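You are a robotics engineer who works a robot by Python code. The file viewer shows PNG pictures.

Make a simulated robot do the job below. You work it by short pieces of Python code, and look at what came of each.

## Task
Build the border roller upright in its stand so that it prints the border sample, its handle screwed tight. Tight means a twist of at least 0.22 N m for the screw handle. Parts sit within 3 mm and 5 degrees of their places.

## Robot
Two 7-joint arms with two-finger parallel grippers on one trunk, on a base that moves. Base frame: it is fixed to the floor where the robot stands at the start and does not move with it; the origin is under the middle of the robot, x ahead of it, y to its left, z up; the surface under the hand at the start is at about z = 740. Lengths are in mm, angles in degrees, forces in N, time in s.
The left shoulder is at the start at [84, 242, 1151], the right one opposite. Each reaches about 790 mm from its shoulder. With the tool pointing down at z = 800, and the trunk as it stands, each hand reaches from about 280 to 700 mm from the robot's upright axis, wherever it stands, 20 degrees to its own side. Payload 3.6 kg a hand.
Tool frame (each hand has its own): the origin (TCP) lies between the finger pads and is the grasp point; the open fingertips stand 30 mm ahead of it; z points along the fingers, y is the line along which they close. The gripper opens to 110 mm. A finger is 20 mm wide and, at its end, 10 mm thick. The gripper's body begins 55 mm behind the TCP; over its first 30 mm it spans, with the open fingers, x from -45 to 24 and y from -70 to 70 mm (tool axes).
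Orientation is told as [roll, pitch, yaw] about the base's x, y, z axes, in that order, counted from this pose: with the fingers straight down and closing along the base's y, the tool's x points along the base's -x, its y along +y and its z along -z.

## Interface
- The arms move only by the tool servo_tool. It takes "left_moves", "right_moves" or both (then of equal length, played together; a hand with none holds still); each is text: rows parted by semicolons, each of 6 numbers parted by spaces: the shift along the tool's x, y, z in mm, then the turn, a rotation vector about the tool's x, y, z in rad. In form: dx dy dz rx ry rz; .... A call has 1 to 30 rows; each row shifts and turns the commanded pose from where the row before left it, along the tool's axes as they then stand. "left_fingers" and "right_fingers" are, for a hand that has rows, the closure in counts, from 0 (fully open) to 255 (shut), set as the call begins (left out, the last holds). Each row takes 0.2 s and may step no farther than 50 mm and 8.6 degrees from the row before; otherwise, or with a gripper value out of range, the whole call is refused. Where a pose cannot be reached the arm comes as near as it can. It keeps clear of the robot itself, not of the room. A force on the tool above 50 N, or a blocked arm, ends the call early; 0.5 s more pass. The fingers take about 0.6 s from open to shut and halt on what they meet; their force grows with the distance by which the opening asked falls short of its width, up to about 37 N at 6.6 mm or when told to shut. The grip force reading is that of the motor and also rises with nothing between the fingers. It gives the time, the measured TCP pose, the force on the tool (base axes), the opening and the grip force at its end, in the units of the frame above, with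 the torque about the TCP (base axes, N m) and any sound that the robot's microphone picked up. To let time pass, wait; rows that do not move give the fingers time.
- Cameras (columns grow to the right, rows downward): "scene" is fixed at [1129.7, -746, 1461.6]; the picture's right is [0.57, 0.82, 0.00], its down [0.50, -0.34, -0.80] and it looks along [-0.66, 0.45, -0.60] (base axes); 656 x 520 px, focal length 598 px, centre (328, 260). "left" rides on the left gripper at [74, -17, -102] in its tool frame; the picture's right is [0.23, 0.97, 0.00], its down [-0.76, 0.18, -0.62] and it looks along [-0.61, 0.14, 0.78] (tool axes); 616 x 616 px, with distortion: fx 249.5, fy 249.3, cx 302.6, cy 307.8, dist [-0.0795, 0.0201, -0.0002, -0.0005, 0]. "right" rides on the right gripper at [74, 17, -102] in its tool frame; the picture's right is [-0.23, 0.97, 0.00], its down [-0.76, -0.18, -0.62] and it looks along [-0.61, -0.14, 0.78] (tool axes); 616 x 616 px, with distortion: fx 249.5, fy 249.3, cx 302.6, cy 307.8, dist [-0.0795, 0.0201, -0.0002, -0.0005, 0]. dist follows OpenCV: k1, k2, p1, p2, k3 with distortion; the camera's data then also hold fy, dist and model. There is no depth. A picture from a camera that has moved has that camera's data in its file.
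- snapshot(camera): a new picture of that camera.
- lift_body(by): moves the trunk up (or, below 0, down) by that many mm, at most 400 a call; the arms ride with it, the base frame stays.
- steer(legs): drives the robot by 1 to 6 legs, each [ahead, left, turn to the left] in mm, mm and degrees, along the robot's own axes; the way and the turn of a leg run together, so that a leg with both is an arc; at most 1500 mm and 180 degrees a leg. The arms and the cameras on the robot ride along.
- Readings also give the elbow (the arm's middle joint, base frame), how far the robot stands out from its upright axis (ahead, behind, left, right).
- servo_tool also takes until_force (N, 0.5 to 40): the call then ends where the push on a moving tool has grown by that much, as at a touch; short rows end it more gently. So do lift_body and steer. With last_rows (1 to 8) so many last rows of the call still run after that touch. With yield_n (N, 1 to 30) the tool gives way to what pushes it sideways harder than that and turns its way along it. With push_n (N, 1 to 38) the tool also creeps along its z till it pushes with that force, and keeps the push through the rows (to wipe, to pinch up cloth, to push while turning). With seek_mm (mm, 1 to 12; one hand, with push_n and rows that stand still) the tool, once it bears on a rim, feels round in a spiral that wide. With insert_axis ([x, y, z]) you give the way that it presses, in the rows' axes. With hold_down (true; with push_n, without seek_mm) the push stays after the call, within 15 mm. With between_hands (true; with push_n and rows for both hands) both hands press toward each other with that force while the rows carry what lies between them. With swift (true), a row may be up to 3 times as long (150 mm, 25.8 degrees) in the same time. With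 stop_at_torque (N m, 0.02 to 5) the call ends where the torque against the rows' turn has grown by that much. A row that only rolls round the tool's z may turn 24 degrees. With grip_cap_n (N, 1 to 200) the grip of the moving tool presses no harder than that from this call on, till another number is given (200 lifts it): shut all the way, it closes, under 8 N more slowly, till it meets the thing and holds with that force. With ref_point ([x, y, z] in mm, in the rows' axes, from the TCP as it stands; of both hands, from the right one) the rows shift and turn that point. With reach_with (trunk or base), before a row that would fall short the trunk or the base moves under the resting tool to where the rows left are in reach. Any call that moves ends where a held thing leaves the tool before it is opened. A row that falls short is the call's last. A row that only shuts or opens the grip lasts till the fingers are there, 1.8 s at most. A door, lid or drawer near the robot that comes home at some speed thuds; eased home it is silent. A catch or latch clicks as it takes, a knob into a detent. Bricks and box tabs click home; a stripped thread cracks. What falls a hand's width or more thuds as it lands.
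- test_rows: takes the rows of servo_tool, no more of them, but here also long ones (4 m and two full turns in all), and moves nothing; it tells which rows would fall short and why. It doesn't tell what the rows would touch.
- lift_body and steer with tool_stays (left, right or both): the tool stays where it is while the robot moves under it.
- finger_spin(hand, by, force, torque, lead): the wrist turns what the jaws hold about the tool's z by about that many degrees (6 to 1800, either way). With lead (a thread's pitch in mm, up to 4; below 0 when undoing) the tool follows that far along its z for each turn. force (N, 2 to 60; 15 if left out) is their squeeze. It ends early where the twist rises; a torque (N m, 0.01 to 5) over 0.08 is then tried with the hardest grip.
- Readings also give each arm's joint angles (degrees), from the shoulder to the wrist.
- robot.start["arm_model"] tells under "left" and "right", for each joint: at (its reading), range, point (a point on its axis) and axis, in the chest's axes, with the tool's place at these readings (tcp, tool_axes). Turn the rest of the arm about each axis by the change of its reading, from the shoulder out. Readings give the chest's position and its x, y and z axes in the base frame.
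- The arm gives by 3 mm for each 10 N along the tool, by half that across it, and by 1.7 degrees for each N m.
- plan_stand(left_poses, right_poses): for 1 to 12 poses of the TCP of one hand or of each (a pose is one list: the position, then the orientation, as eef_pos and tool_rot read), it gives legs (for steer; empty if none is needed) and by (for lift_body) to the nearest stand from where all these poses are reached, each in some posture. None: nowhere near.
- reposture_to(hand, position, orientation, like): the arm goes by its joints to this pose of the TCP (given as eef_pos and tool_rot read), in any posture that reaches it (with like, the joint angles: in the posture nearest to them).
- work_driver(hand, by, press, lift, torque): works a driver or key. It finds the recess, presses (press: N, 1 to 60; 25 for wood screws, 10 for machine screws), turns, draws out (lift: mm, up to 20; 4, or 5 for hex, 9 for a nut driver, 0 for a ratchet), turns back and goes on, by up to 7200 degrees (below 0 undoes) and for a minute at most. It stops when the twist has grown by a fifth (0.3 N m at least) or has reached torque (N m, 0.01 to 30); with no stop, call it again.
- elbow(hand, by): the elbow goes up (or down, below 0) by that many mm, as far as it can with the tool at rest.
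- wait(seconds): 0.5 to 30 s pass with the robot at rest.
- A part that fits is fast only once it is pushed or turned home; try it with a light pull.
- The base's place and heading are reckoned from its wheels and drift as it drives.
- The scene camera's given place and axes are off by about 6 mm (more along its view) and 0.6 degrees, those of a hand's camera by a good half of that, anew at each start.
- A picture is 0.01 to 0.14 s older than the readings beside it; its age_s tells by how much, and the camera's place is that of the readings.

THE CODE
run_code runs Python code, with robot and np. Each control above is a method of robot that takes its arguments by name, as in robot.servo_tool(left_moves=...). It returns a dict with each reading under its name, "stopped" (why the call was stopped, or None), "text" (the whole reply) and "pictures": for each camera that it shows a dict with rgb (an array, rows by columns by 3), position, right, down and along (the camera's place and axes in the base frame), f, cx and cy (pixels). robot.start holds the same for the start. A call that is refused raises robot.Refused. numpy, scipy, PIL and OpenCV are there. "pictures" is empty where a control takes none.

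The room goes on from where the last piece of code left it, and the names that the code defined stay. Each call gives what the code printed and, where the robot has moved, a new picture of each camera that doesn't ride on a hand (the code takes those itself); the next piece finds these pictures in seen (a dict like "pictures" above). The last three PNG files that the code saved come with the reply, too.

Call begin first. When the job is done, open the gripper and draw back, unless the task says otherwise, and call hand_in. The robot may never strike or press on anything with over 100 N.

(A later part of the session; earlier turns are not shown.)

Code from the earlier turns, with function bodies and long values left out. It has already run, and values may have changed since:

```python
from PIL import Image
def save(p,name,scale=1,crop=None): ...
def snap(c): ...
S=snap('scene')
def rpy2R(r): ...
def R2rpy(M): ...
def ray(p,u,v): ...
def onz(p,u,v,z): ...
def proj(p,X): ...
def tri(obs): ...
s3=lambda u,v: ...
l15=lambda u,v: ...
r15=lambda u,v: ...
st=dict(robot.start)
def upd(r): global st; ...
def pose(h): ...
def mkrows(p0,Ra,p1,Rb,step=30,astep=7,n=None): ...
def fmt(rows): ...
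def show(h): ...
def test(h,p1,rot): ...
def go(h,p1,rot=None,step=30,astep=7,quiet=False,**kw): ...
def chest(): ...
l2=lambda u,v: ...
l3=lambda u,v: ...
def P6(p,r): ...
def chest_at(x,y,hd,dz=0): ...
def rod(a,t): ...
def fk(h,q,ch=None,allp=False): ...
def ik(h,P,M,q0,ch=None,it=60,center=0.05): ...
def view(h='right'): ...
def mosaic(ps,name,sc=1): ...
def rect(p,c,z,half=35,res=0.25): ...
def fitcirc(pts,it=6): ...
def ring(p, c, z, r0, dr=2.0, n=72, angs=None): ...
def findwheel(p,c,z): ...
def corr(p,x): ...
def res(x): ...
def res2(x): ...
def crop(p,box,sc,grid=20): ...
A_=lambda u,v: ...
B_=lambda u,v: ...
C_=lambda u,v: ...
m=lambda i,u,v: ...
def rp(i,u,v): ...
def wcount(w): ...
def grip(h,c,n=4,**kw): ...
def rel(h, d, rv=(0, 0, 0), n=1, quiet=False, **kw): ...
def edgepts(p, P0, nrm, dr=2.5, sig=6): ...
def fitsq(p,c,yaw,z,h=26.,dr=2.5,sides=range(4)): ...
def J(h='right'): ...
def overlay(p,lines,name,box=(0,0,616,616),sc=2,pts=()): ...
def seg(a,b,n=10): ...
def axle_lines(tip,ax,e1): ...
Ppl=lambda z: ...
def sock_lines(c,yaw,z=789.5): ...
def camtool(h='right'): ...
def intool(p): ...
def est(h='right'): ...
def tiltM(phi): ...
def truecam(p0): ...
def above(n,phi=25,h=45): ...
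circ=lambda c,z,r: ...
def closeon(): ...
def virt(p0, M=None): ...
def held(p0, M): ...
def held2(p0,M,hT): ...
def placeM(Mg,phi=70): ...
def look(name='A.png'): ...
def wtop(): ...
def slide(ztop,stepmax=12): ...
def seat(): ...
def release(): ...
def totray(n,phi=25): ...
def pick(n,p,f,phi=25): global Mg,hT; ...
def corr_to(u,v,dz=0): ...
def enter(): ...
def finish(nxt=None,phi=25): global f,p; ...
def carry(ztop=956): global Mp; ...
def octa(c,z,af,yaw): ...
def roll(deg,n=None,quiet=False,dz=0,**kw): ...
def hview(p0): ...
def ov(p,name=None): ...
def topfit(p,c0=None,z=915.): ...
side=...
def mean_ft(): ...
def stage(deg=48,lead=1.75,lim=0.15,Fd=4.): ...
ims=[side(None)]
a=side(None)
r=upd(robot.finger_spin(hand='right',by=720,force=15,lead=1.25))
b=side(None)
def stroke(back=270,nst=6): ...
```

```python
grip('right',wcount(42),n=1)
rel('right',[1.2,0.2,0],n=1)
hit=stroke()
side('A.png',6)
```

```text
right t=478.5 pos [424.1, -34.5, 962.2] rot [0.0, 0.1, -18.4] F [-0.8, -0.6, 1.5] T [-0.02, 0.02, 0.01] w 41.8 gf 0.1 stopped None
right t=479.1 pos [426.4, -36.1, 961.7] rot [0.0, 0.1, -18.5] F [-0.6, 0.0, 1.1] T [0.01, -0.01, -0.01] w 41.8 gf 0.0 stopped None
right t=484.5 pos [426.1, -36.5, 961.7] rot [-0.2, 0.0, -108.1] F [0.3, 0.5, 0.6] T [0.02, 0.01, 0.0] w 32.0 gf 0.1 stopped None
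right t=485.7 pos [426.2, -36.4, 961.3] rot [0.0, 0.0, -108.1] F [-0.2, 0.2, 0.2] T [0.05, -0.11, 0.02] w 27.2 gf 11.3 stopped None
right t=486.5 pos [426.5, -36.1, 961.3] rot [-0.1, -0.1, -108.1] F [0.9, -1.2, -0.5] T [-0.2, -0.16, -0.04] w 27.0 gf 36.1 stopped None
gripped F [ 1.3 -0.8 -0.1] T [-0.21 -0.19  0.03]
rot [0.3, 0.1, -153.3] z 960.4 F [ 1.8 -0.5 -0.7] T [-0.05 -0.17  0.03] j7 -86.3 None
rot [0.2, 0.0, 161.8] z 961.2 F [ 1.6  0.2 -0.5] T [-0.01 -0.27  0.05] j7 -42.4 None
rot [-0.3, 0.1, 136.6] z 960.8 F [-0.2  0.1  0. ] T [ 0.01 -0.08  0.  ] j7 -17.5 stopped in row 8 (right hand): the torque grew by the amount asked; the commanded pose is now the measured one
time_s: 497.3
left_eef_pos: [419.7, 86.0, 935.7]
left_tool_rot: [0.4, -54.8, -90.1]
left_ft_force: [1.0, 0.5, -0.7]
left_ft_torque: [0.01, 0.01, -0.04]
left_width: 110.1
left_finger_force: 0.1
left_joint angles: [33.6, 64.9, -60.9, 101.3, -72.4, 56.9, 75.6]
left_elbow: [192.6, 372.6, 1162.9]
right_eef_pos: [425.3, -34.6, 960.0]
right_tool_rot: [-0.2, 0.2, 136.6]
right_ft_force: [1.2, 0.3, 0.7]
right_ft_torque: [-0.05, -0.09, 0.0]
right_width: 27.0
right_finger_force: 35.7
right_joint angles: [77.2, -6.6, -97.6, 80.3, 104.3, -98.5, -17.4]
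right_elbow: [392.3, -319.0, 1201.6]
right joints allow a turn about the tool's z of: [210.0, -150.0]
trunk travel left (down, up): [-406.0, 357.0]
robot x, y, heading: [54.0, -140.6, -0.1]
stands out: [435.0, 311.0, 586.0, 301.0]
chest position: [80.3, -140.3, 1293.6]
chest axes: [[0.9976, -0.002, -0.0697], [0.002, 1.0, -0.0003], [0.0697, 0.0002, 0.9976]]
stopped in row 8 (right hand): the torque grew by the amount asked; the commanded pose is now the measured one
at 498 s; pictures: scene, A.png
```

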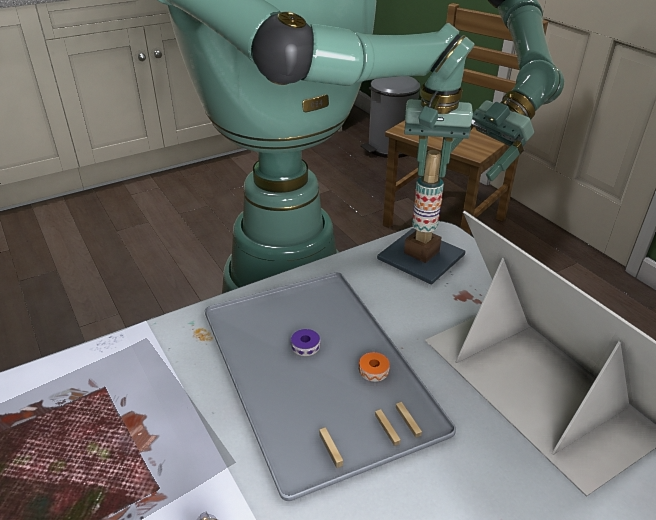

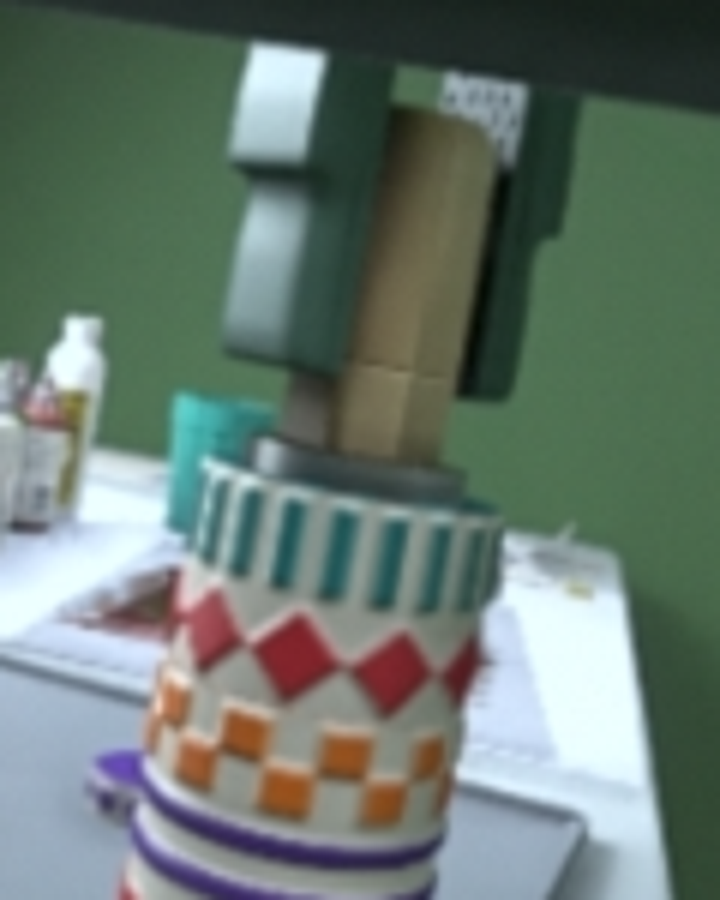

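```python
def tz(n=3):
    v=[]
    for i in range(n):
        r=upd(robot.wait(seconds=0.5));v.append(st['right_ft_torque'][2])
    return np.mean(v),v
t=0
for k in range(30):
    r=roll(1.0 if t<0.2 else 0.6,n=2,quiet=True)
    t0=st['right_ft_torque'][2];t,v=tz(2);t=(2*t+t0)/3
    print(k,'yaw',st['right_tool_rot'][2],'Tz',t0,v,'F',st['right_ft_force'],'w',st['right_width'],r['stopped'],[l for l in r['text'].split('\n') if 'sound' in l])
    if t>0.31: break
print(tz(4))
side('A.png',6)
```

```text
0 yaw 136.0 Tz 0.14 [0.1, 0.08] F [1.5, -0.6, -0.4] w 27.0 None []
1 yaw 134.9 Tz 0.11 [0.07, 0.1] F [0.3, -0.1, 0.7] w 27.0 None []
2 yaw 133.8 Tz 0.14 [0.08, 0.08] F [-0.7, 0.0, 0.0] w 27.0 None []
3 yaw 132.8 Tz 0.09 [0.07, 0.1] F [-0.2, 0.1, 0.2] w 27.0 None []
4 yaw 131.9 Tz 0.1 [0.08, 0.09] F [1.9, 1.1, 0.2] w 27.0 None []
5 yaw 131.1 Tz 0.13 [0.11, 0.07] F [1.0, 0.3, -0.6] w 27.0 None []
6 yaw 129.9 Tz 0.15 [0.09, 0.07] F [0.7, -0.2, 0.2] w 27.0 None []
7 yaw 128.9 Tz 0.13 [0.13, 0.05] F [0.2, -0.9, -2.4] w 27.0 None []
8 yaw 127.8 Tz 0.13 [0.13, 0.04] F [0.8, 0.1, -2.7] w 27.0 None []
9 yaw 126.8 Tz 0.17 [0.07, 0.07] F [0.4, -0.3, -0.6] w 27.0 None []
10 yaw 125.9 Tz 0.14 [0.1, 0.06] F [1.3, 0.3, -0.9] w 27.0 None []
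11 yaw 125.0 Tz 0.14 [0.11, 0.08] F [1.3, 0.6, -0.3] w 27.0 None []
12 yaw 123.9 Tz 0.17 [0.12, 0.11] F [0.9, -1.0, -0.5] w 27.0 None []
13 yaw 122.9 Tz 0.13 [0.12, 0.09] F [0.3, -1.0, -0.4] w 27.0 None []
14 yaw 121.9 Tz 0.18 [0.1, 0.08] F [1.3, -0.8, -0.6] w 27.0 None []
15 yaw 121.0 Tz 0.16 [0.12, 0.1] F [1.9, -0.2, 0.6] w 27.0 None []
16 yaw 120.0 Tz 0.16 [0.14, 0.11] F [2.7, -0.6, -0.6] w 27.0 None []
17 yaw 119.0 Tz 0.12 [0.08, 0.1] F [1.5, -0.8, -1.0] w 27.0 None []
18 yaw 118.1 Tz 0.16 [0.16, 0.11] F [1.3, -0.3, -1.2] w 27.0 None []
19 yaw 117.0 Tz 0.16 [0.15, 0.09] F [1.2, -0.1, 0.1] w 27.0 None []
20 yaw 115.9 Tz 0.14 [0.12, 0.08] F [0.9, 0.6, 0.6] w 27.0 None []
21 yaw 114.9 Tz 0.2 [0.12, 0.12] F [2.1, -0.4, -0.1] w 27.0 None []
22 yaw 114.0 Tz 0.16 [0.15, 0.07] F [1.5, 0.6, -0.7] w 27.0 None []
23 yaw 112.8 Tz 0.17 [0.12, 0.06] F [2.4, -0.4, 1.1] w 27.0 None []
24 yaw 112.1 Tz 0.2 [0.11, 0.11] F [0.4, -1.1, 0.4] w 27.0 None []
25 yaw 110.9 Tz 0.18 [0.14, 0.08] F [1.0, 0.1, 0.1] w 27.0 None []
26 yaw 110.1 Tz 0.21 [0.16, 0.14] F [2.0, -0.8, 0.1] w 27.0 None []
27 yaw 108.9 Tz 0.21 [0.15, 0.13] F [1.4, -0.2, -0.2] w 27.0 None []
28 yaw 107.9 Tz 0.18 [0.16, 0.12] F [1.5, -0.4, 0.0] w 27.0 None []
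29 yaw 107.1 Tz 0.24 [0.15, 0.07] F [-0.2, -1.6, 0.4] w 27.0 None []
(np.float64(0.057499999999999996), [0.08, 0.04, 0.06, 0.05])
at 551 s; pictures: scene, A.png
```

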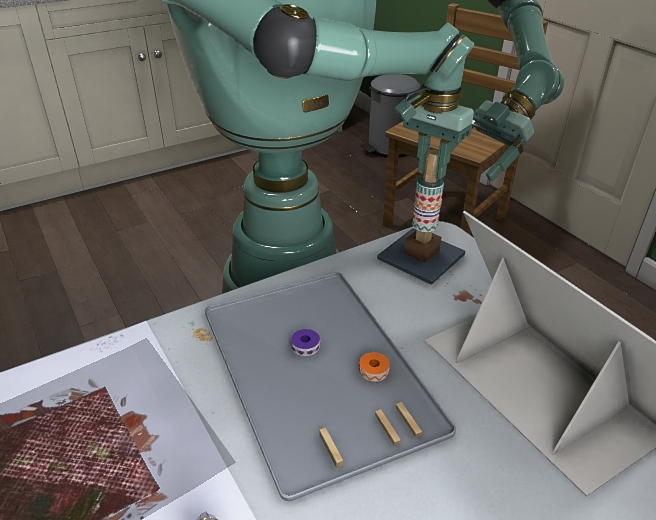

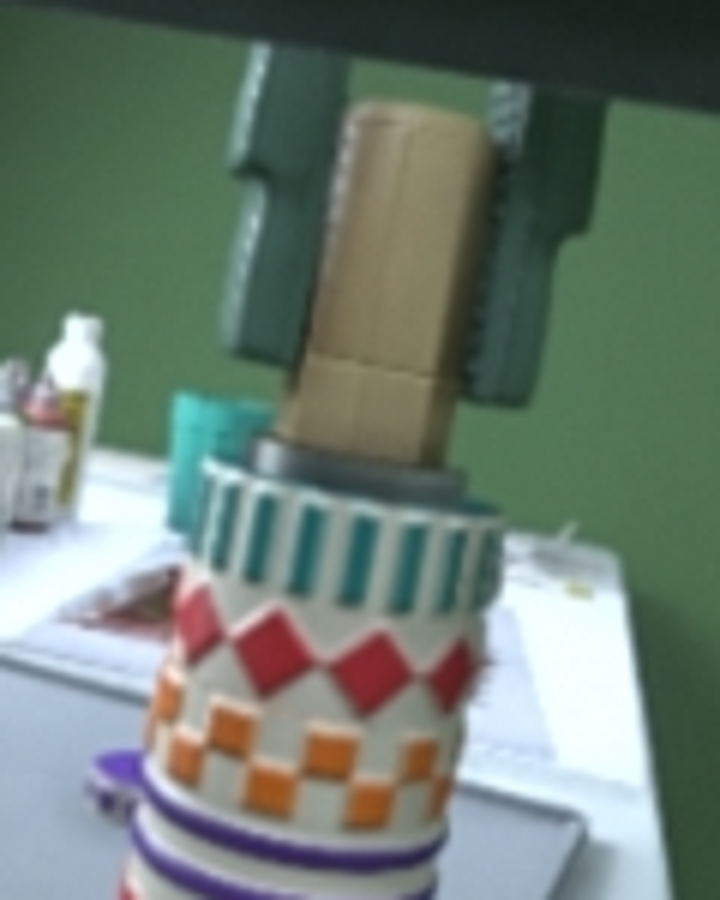

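```python
pl0=view('left');hist=[]
for k in range(30):
    r=roll(2.0,n=2,quiet=True)
    t0=st['right_ft_torque'][2];hist.append(t0)
    print(k,'yaw',st['right_tool_rot'][2],'Tz',t0,'F',st['right_ft_force'],'w',st['right_width'],r['stopped'],[l for l in r['text'].split('\n') if 'sound' in l])
    if len(hist)>=3 and np.mean(hist[-3:])>0.315: break
pl1=view('left')
f_=lambda p:np.array(Image.fromarray(p['rgb']).crop((210,20,410,360)).rotate(180).resize((700,1190),Image.BICUBIC))
Image.fromarray(np.hstack([f_(pl0),f_(pl1)])).save('A.png')
```

```text
0 yaw 105.5 Tz 0.2 F [1.3, -1.2, -0.5] w 27.0 None []
1 yaw 103.4 Tz 0.23 F [0.1, -2.0, -0.2] w 27.0 None []
2 yaw 101.3 Tz 0.25 F [0.8, -0.2, -0.4] w 27.0 None []
3 yaw 99.0 Tz 0.22 F [1.2, -1.2, -0.3] w 27.0 None []
4 yaw 97.5 Tz 0.24 F [1.4, -0.7, 0.1] w 27.0 None []
5 yaw 95.3 Tz 0.25 F [2.4, -0.4, -0.4] w 27.0 None []
6 yaw 93.4 Tz 0.27 F [2.3, 0.8, 0.2] w 27.0 None []
7 yaw 91.3 Tz 0.24 F [1.4, -0.5, 0.9] w 27.0 None []
8 yaw 89.2 Tz 0.29 F [2.4, -1.5, -0.8] w 27.0 None []
9 yaw 87.3 Tz 0.28 F [1.9, -1.4, -0.3] w 27.0 None []
10 yaw 85.3 Tz 0.21 F [2.0, -0.9, -0.4] w 27.0 None []
11 yaw 83.2 Tz 0.18 F [1.8, 0.2, -1.5] w 27.0 None []
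12 yaw 81.4 Tz 0.28 F [2.8, -1.0, -0.1] w 27.0 None []
13 yaw 79.6 Tz 0.27 F [2.9, -0.2, -0.1] w 27.0 None []
14 yaw 77.3 Tz 0.31 F [2.3, -0.6, 0.1] w 27.0 None []
15 yaw 75.3 Tz 0.23 F [1.8, -1.1, 0.4] w 27.0 None []
16 yaw 73.5 Tz 0.3 F [1.3, -1.0, -0.4] w 27.0 None []
17 yaw 71.2 Tz 0.25 F [2.1, -0.8, -0.9] w 27.0 None []
18 yaw 69.8 Tz 0.26 F [1.8, -1.7, 0.6] w 27.0 None []
19 yaw 67.3 Tz 0.33 F [0.7, -0.3, 0.0] w 27.0 None []
20 yaw 65.4 Tz 0.26 F [2.5, -1.4, 0.5] w 27.0 None []
21 yaw 63.3 Tz 0.27 F [1.7, -2.0, 0.7] w 27.0 None []
22 yaw 61.5 Tz 0.33 F [3.0, -0.7, 0.2] w 27.0 None []
23 yaw 59.8 Tz 0.3 F [1.6, -1.4, -0.4] w 27.0 None []
24 yaw 57.1 Tz 0.3 F [1.9, -0.8, 0.5] w 27.0 None []
25 yaw 55.4 Tz 0.32 F [2.2, -0.6, 0.2] w 27.0 None []
26 yaw 53.5 Tz 0.37 F [2.1, -1.0, 0.4] w 27.0 None []
at 568 s; pictures: scene, A.png
```

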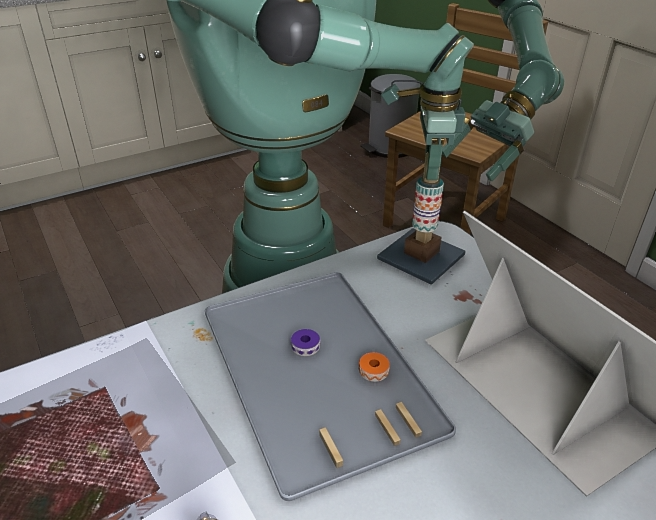

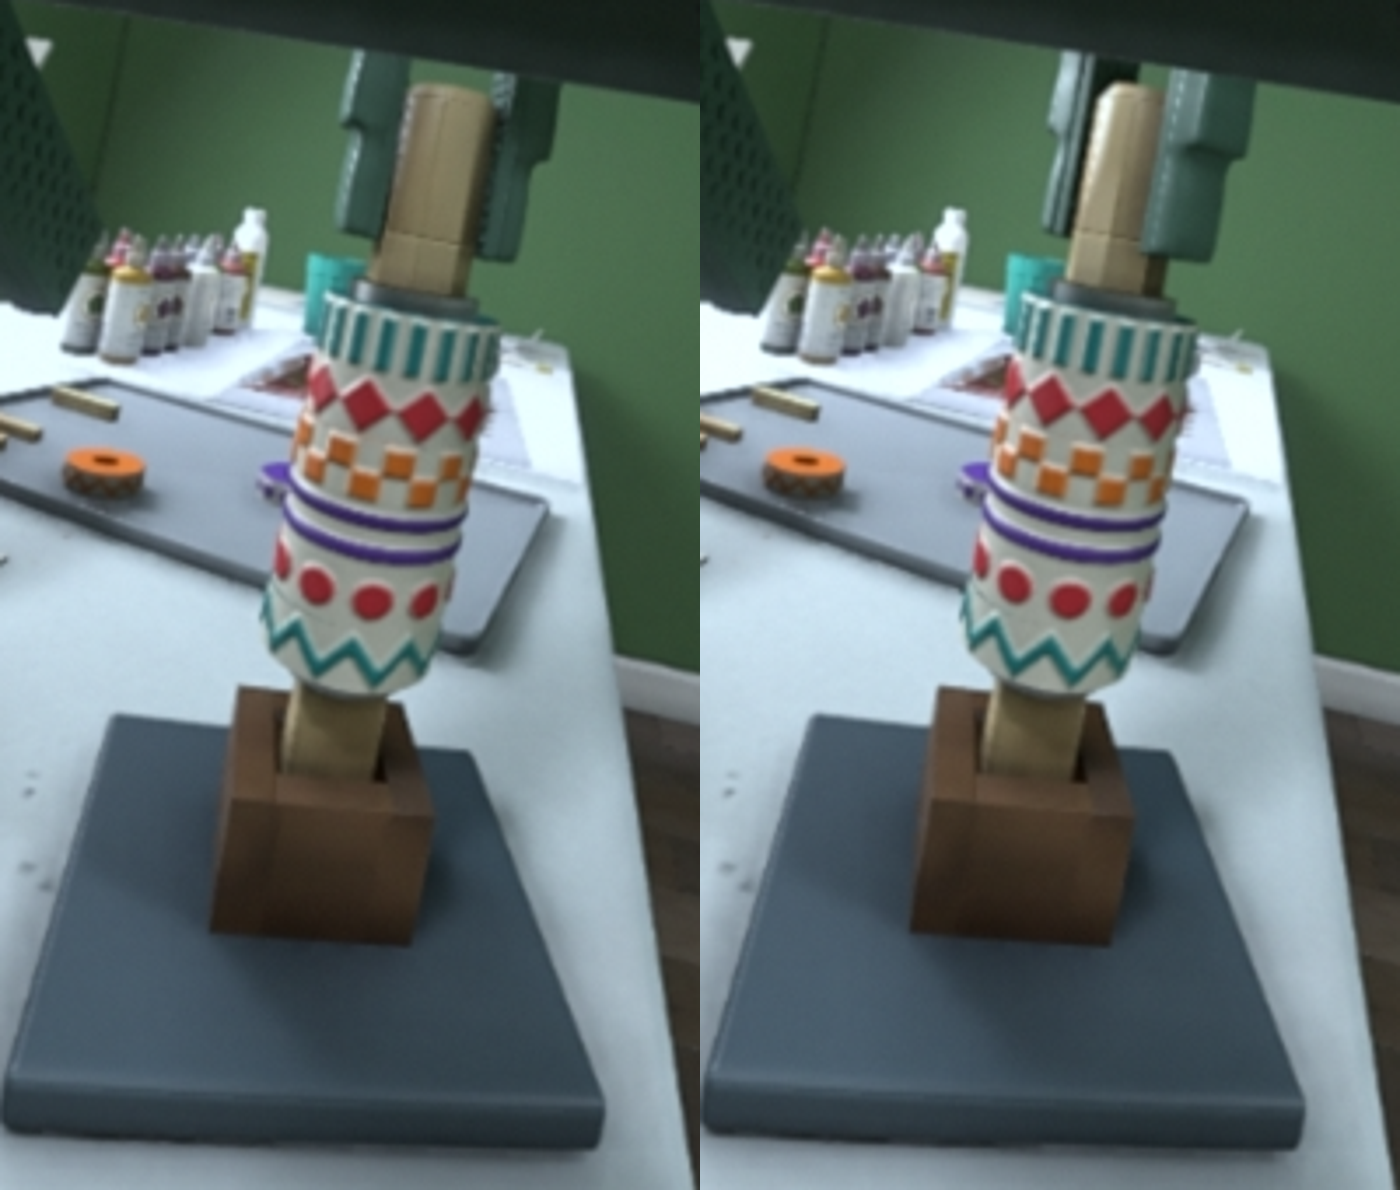

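```python
y0=st['right_tool_rot'][2];log=[]
for k in range(16):
    r=roll(-0.75,n=1,quiet=True);t0=st['right_ft_torque'][2];log.append((st['right_tool_rot'][2],t0))
    print(log[-1],st['right_ft_force'])
    if t0<-0.07: break
pl2=view('left')
Image.fromarray(np.hstack([f_(pl1),f_(pl2)])).save('A.png')
```

```text
(53.5, 0.12) [2.4, 1.1, -0.4]
(54.3, 0.01) [0.1, -0.5, 0.3]
(54.7, -0.01) [-0.1, -1.2, -0.1]
(55.8, 0.02) [1.0, 0.1, -0.1]
(56.4, -0.04) [-0.2, 0.2, -0.2]
(57.3, -0.03) [-0.4, -0.8, -0.1]
(57.9, -0.02) [-0.2, -0.3, 0.0]
(58.7, -0.11) [0.4, -1.5, 0.4]
at 572 s; pictures: scene, A.png
```

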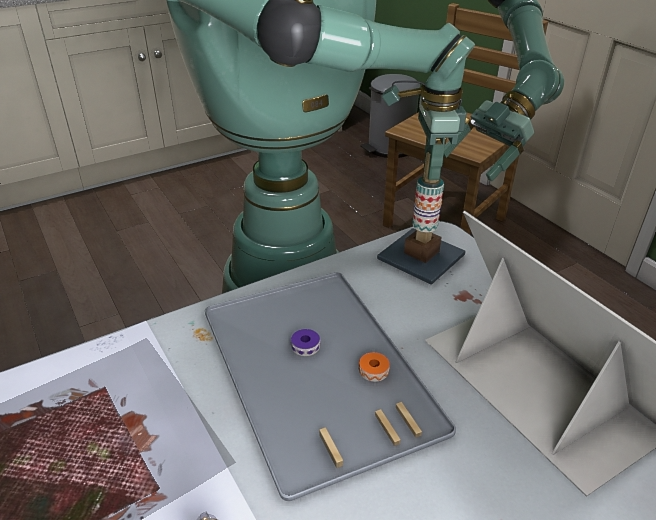

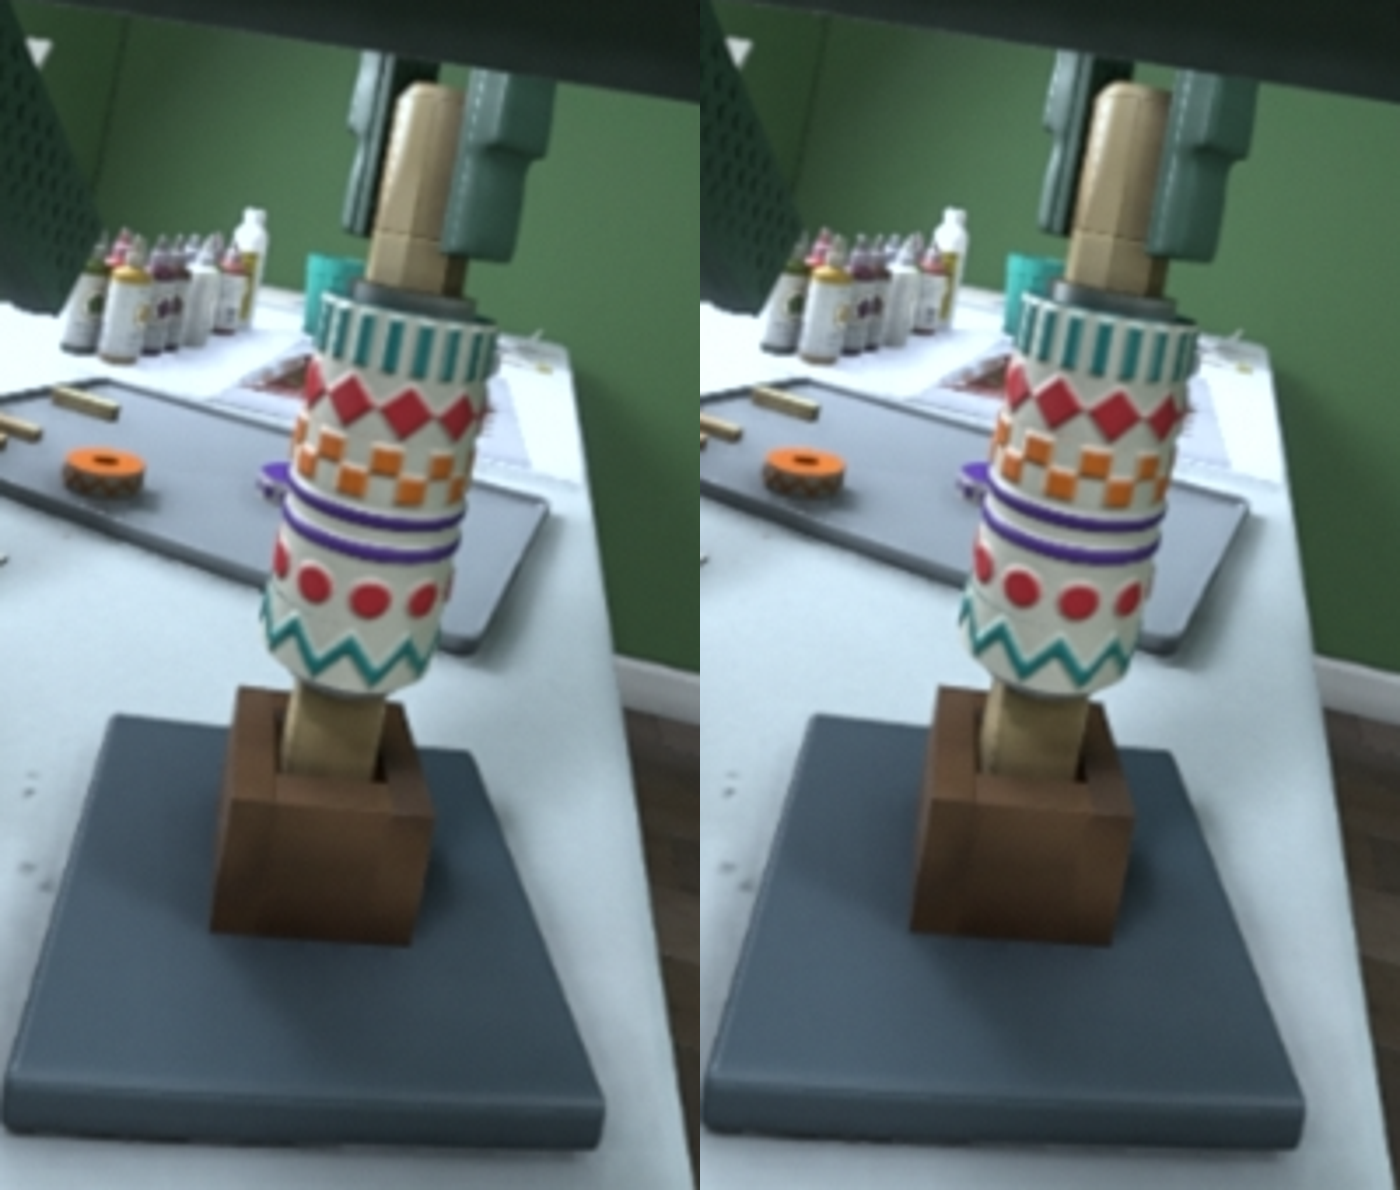

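```python
roll(4.5,n=3)
for k in range(3):
    r=roll(1.5,n=2,quiet=True);print('yaw',st['right_tool_rot'][2],'Tz',st['right_ft_torque'][2],[l for l in r['text'].split('\n') if 'sound' in l])
roll(-2.8,n=3)
rel('right',[0,0,-1.5],n=2)
rel('right',[0,0,1.2],n=1)
grip('right',wcount(60),n=2)
rel('right',[0,0,70],n=6)
go('right',[440,-300,1040],[0,-10,53],step=25,right_fingers=0)
pl3=view('left');Image.fromarray(f_(pl3)).save('A.png')
go('left',[420,150,965],[0,-50,-90],step=20)
pl4=view('left');Image.fromarray(pl4['rgb']).crop((150,60,616,400)).rotate(180).resize((1398,1020),Image.BICUBIC).save('B.png')
```

```text
right t=573.3 pos [424.7, -35.0, 961.1] rot [-0.4, -0.1, 54.3] F [0.9, -1.4, -0.6] T [-0.08, -0.11, 0.02] w 27.0 gf 35.5 stopped None
yaw 53.1 Tz 0.26 []
yaw 52.2 Tz 0.29 []
yaw 50.6 Tz 0.38 []
right t=575.9 pos [424.7, -35.3, 960.0] rot [0.0, 0.0, 52.3] F [1.0, -1.0, -0.9] T [-0.1, -0.08, 0.03] w 27.0 gf 36.0 stopped None
right t=576.5 pos [424.0, -35.1, 959.7] rot [-0.2, -0.2, 52.4] F [1.1, -1.3, 0.8] T [-0.13, -0.18, 0.05] w 27.0 gf 36.1 stopped None
right t=576.9 pos [424.0, -35.0, 959.7] rot [-0.2, -0.2, 52.4] F [1.2, -1.0, 1.1] T [-0.18, -0.15, 0.04] w 27.0 gf 35.9 stopped None
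right t=578.5 pos [424.7, -35.2, 960.2] rot [-0.2, -0.1, 52.4] F [0.5, -0.7, -0.7] T [-0.02, 0.03, -0.03] w 60.1 gf 0.0 stopped None
right t=580.0 pos [425.1, -37.2, 1031.8] rot [-0.3, -0.2, 52.4] F [-0.2, -0.1, -0.5] T [0.01, 0.0, 0.03] w 60.1 gf 0.1 stopped None
right t=582.8 pos [440.3, -299.4, 1037.1] rot [0.3, -9.9, 53.1] F [0.0, -0.3, 0.1] T [-0.03, -0.02, 0.03] w 109.7 gf 0.0 stopped None
left t=584.1 pos [419.7, 150.9, 965.9] rot [0.5, -50.0, -90.4] F [-1.1, 0.1, -0.5] T [0.01, -0.01, -0.02] w 110.1 gf 0.0 stopped None
at 584 s; pictures: scene, A.png, B.png
```

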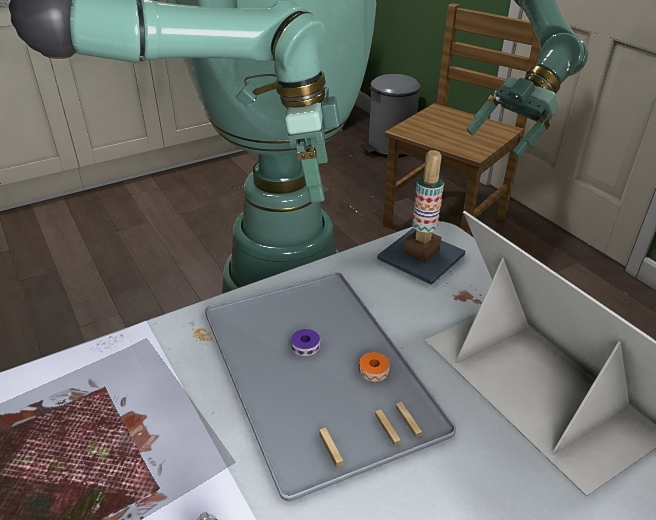

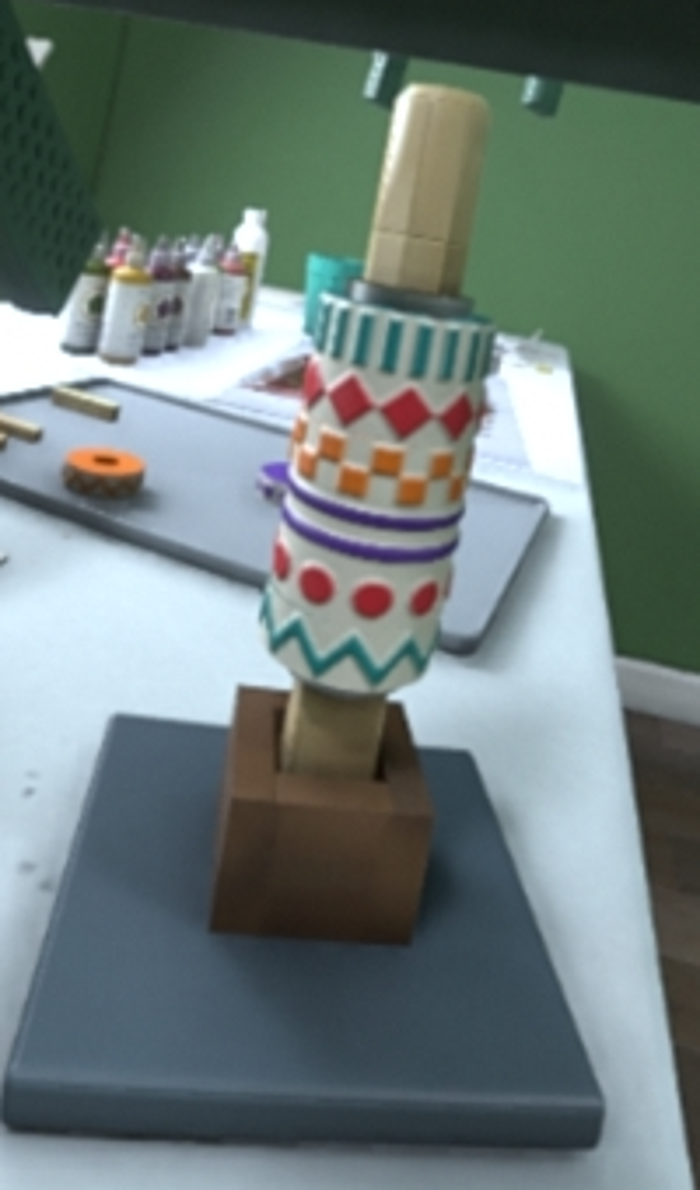

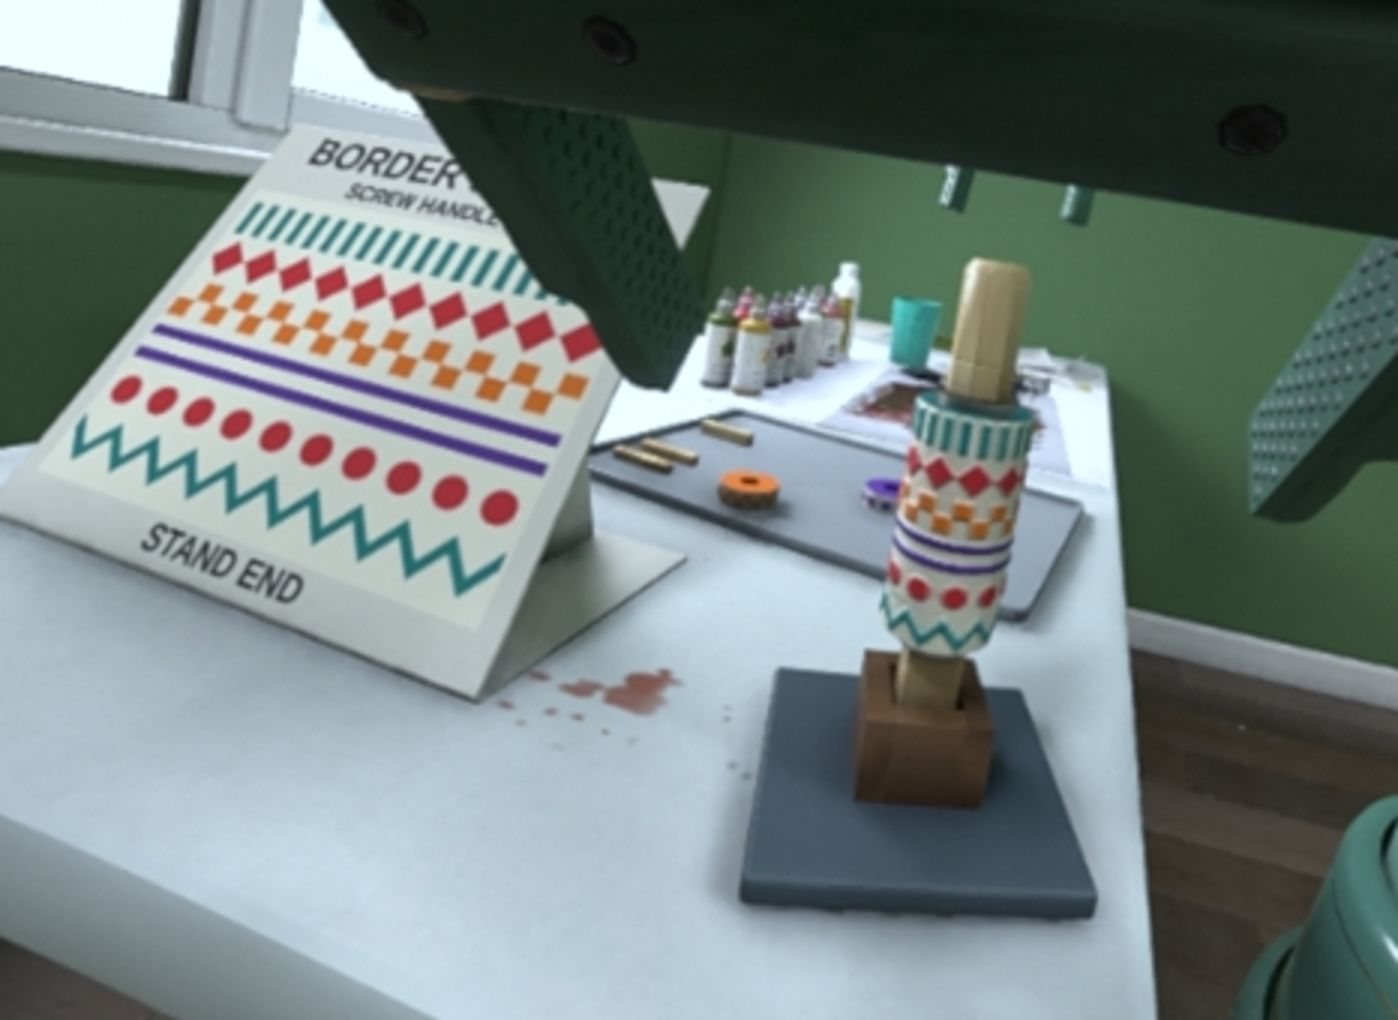

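```python
go('left',[400,260,1040],[0,-40,-85],step=25)
r=upd(robot.wait(seconds=2));show('right');show('left')
S9=snap('scene')
Image.fromarray(np.hstack([np.array(Image.fromarray(s_['rgb']).crop((180,130,520,520)).resize((680,780),Image.LANCZOS)) for s_ in (S,S9)])).save('A.png')
print('plate corner start/now',onz(S,448,277,750),onz(S9,432.5,280,750))
```

```text
left t=585.7 pos [399.7, 257.6, 1039.7] rot [-0.5, -40.1, -84.6] F [0.4, 0.2, -0.4] T [0.01, 0.02, -0.02] w 110.1 gf 0.0 stopped None
right t=587.7 pos [440.2, -299.4, 1037.1] rot [0.3, -9.8, 53.0] F [0.2, 1.0, 0.1] T [0.01, -0.01, -0.01] w 109.7 gf 0.0 stopped None
left t=587.7 pos [399.8, 257.4, 1039.4] rot [-0.5, -40.1, -84.6] F [0.3, -0.2, -0.3] T [0.03, 0.0, -0.02] w 110.1 gf 0.1 stopped None
plate corner start/now [529.34 -58.21 750.  ] [519.44 -88.57 750.  ]
at 588 s; pictures: scene, A.png
```

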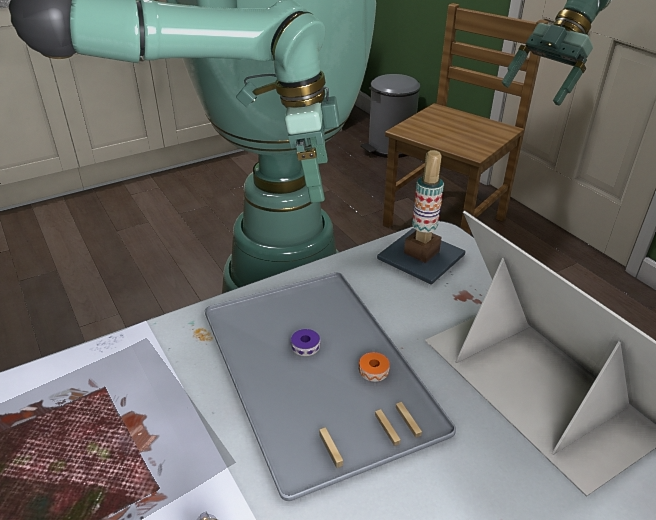

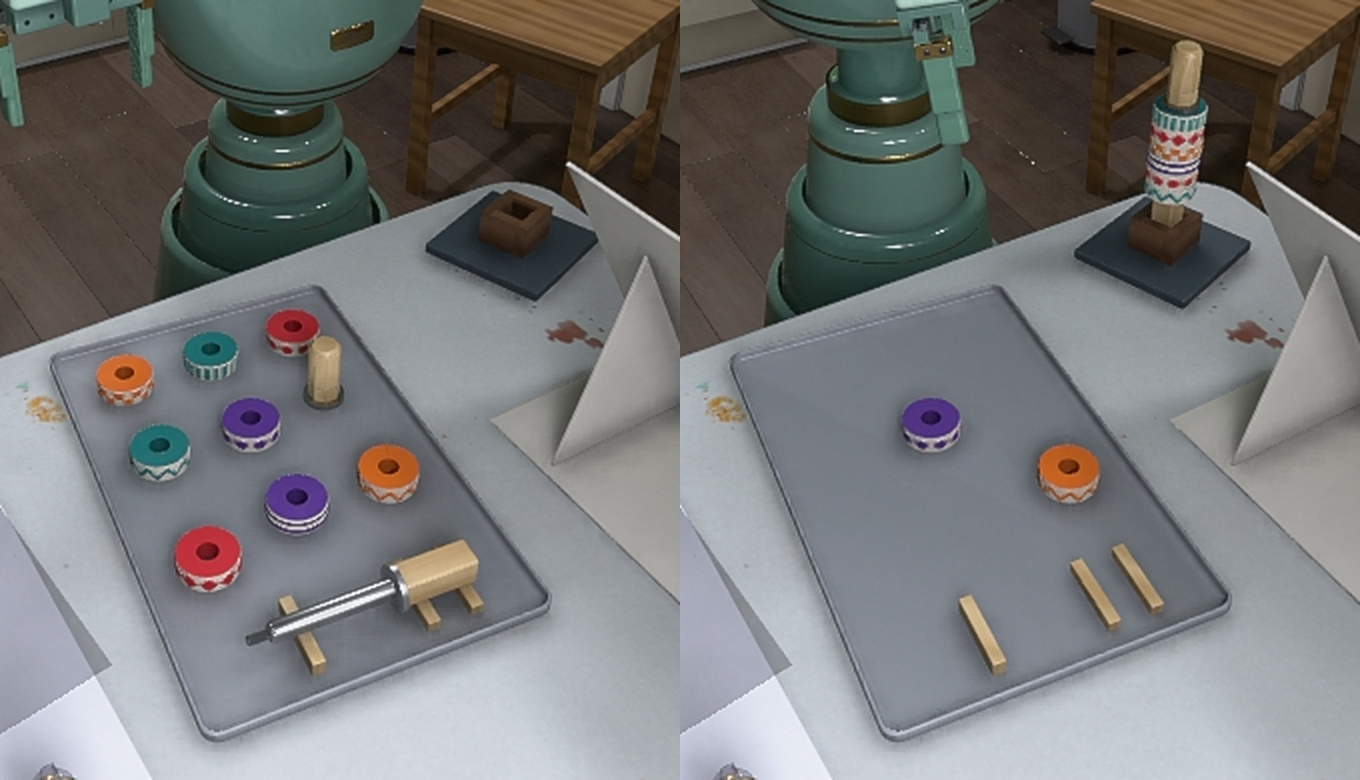

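Request:
hand_in()

```text
Handed in.
```

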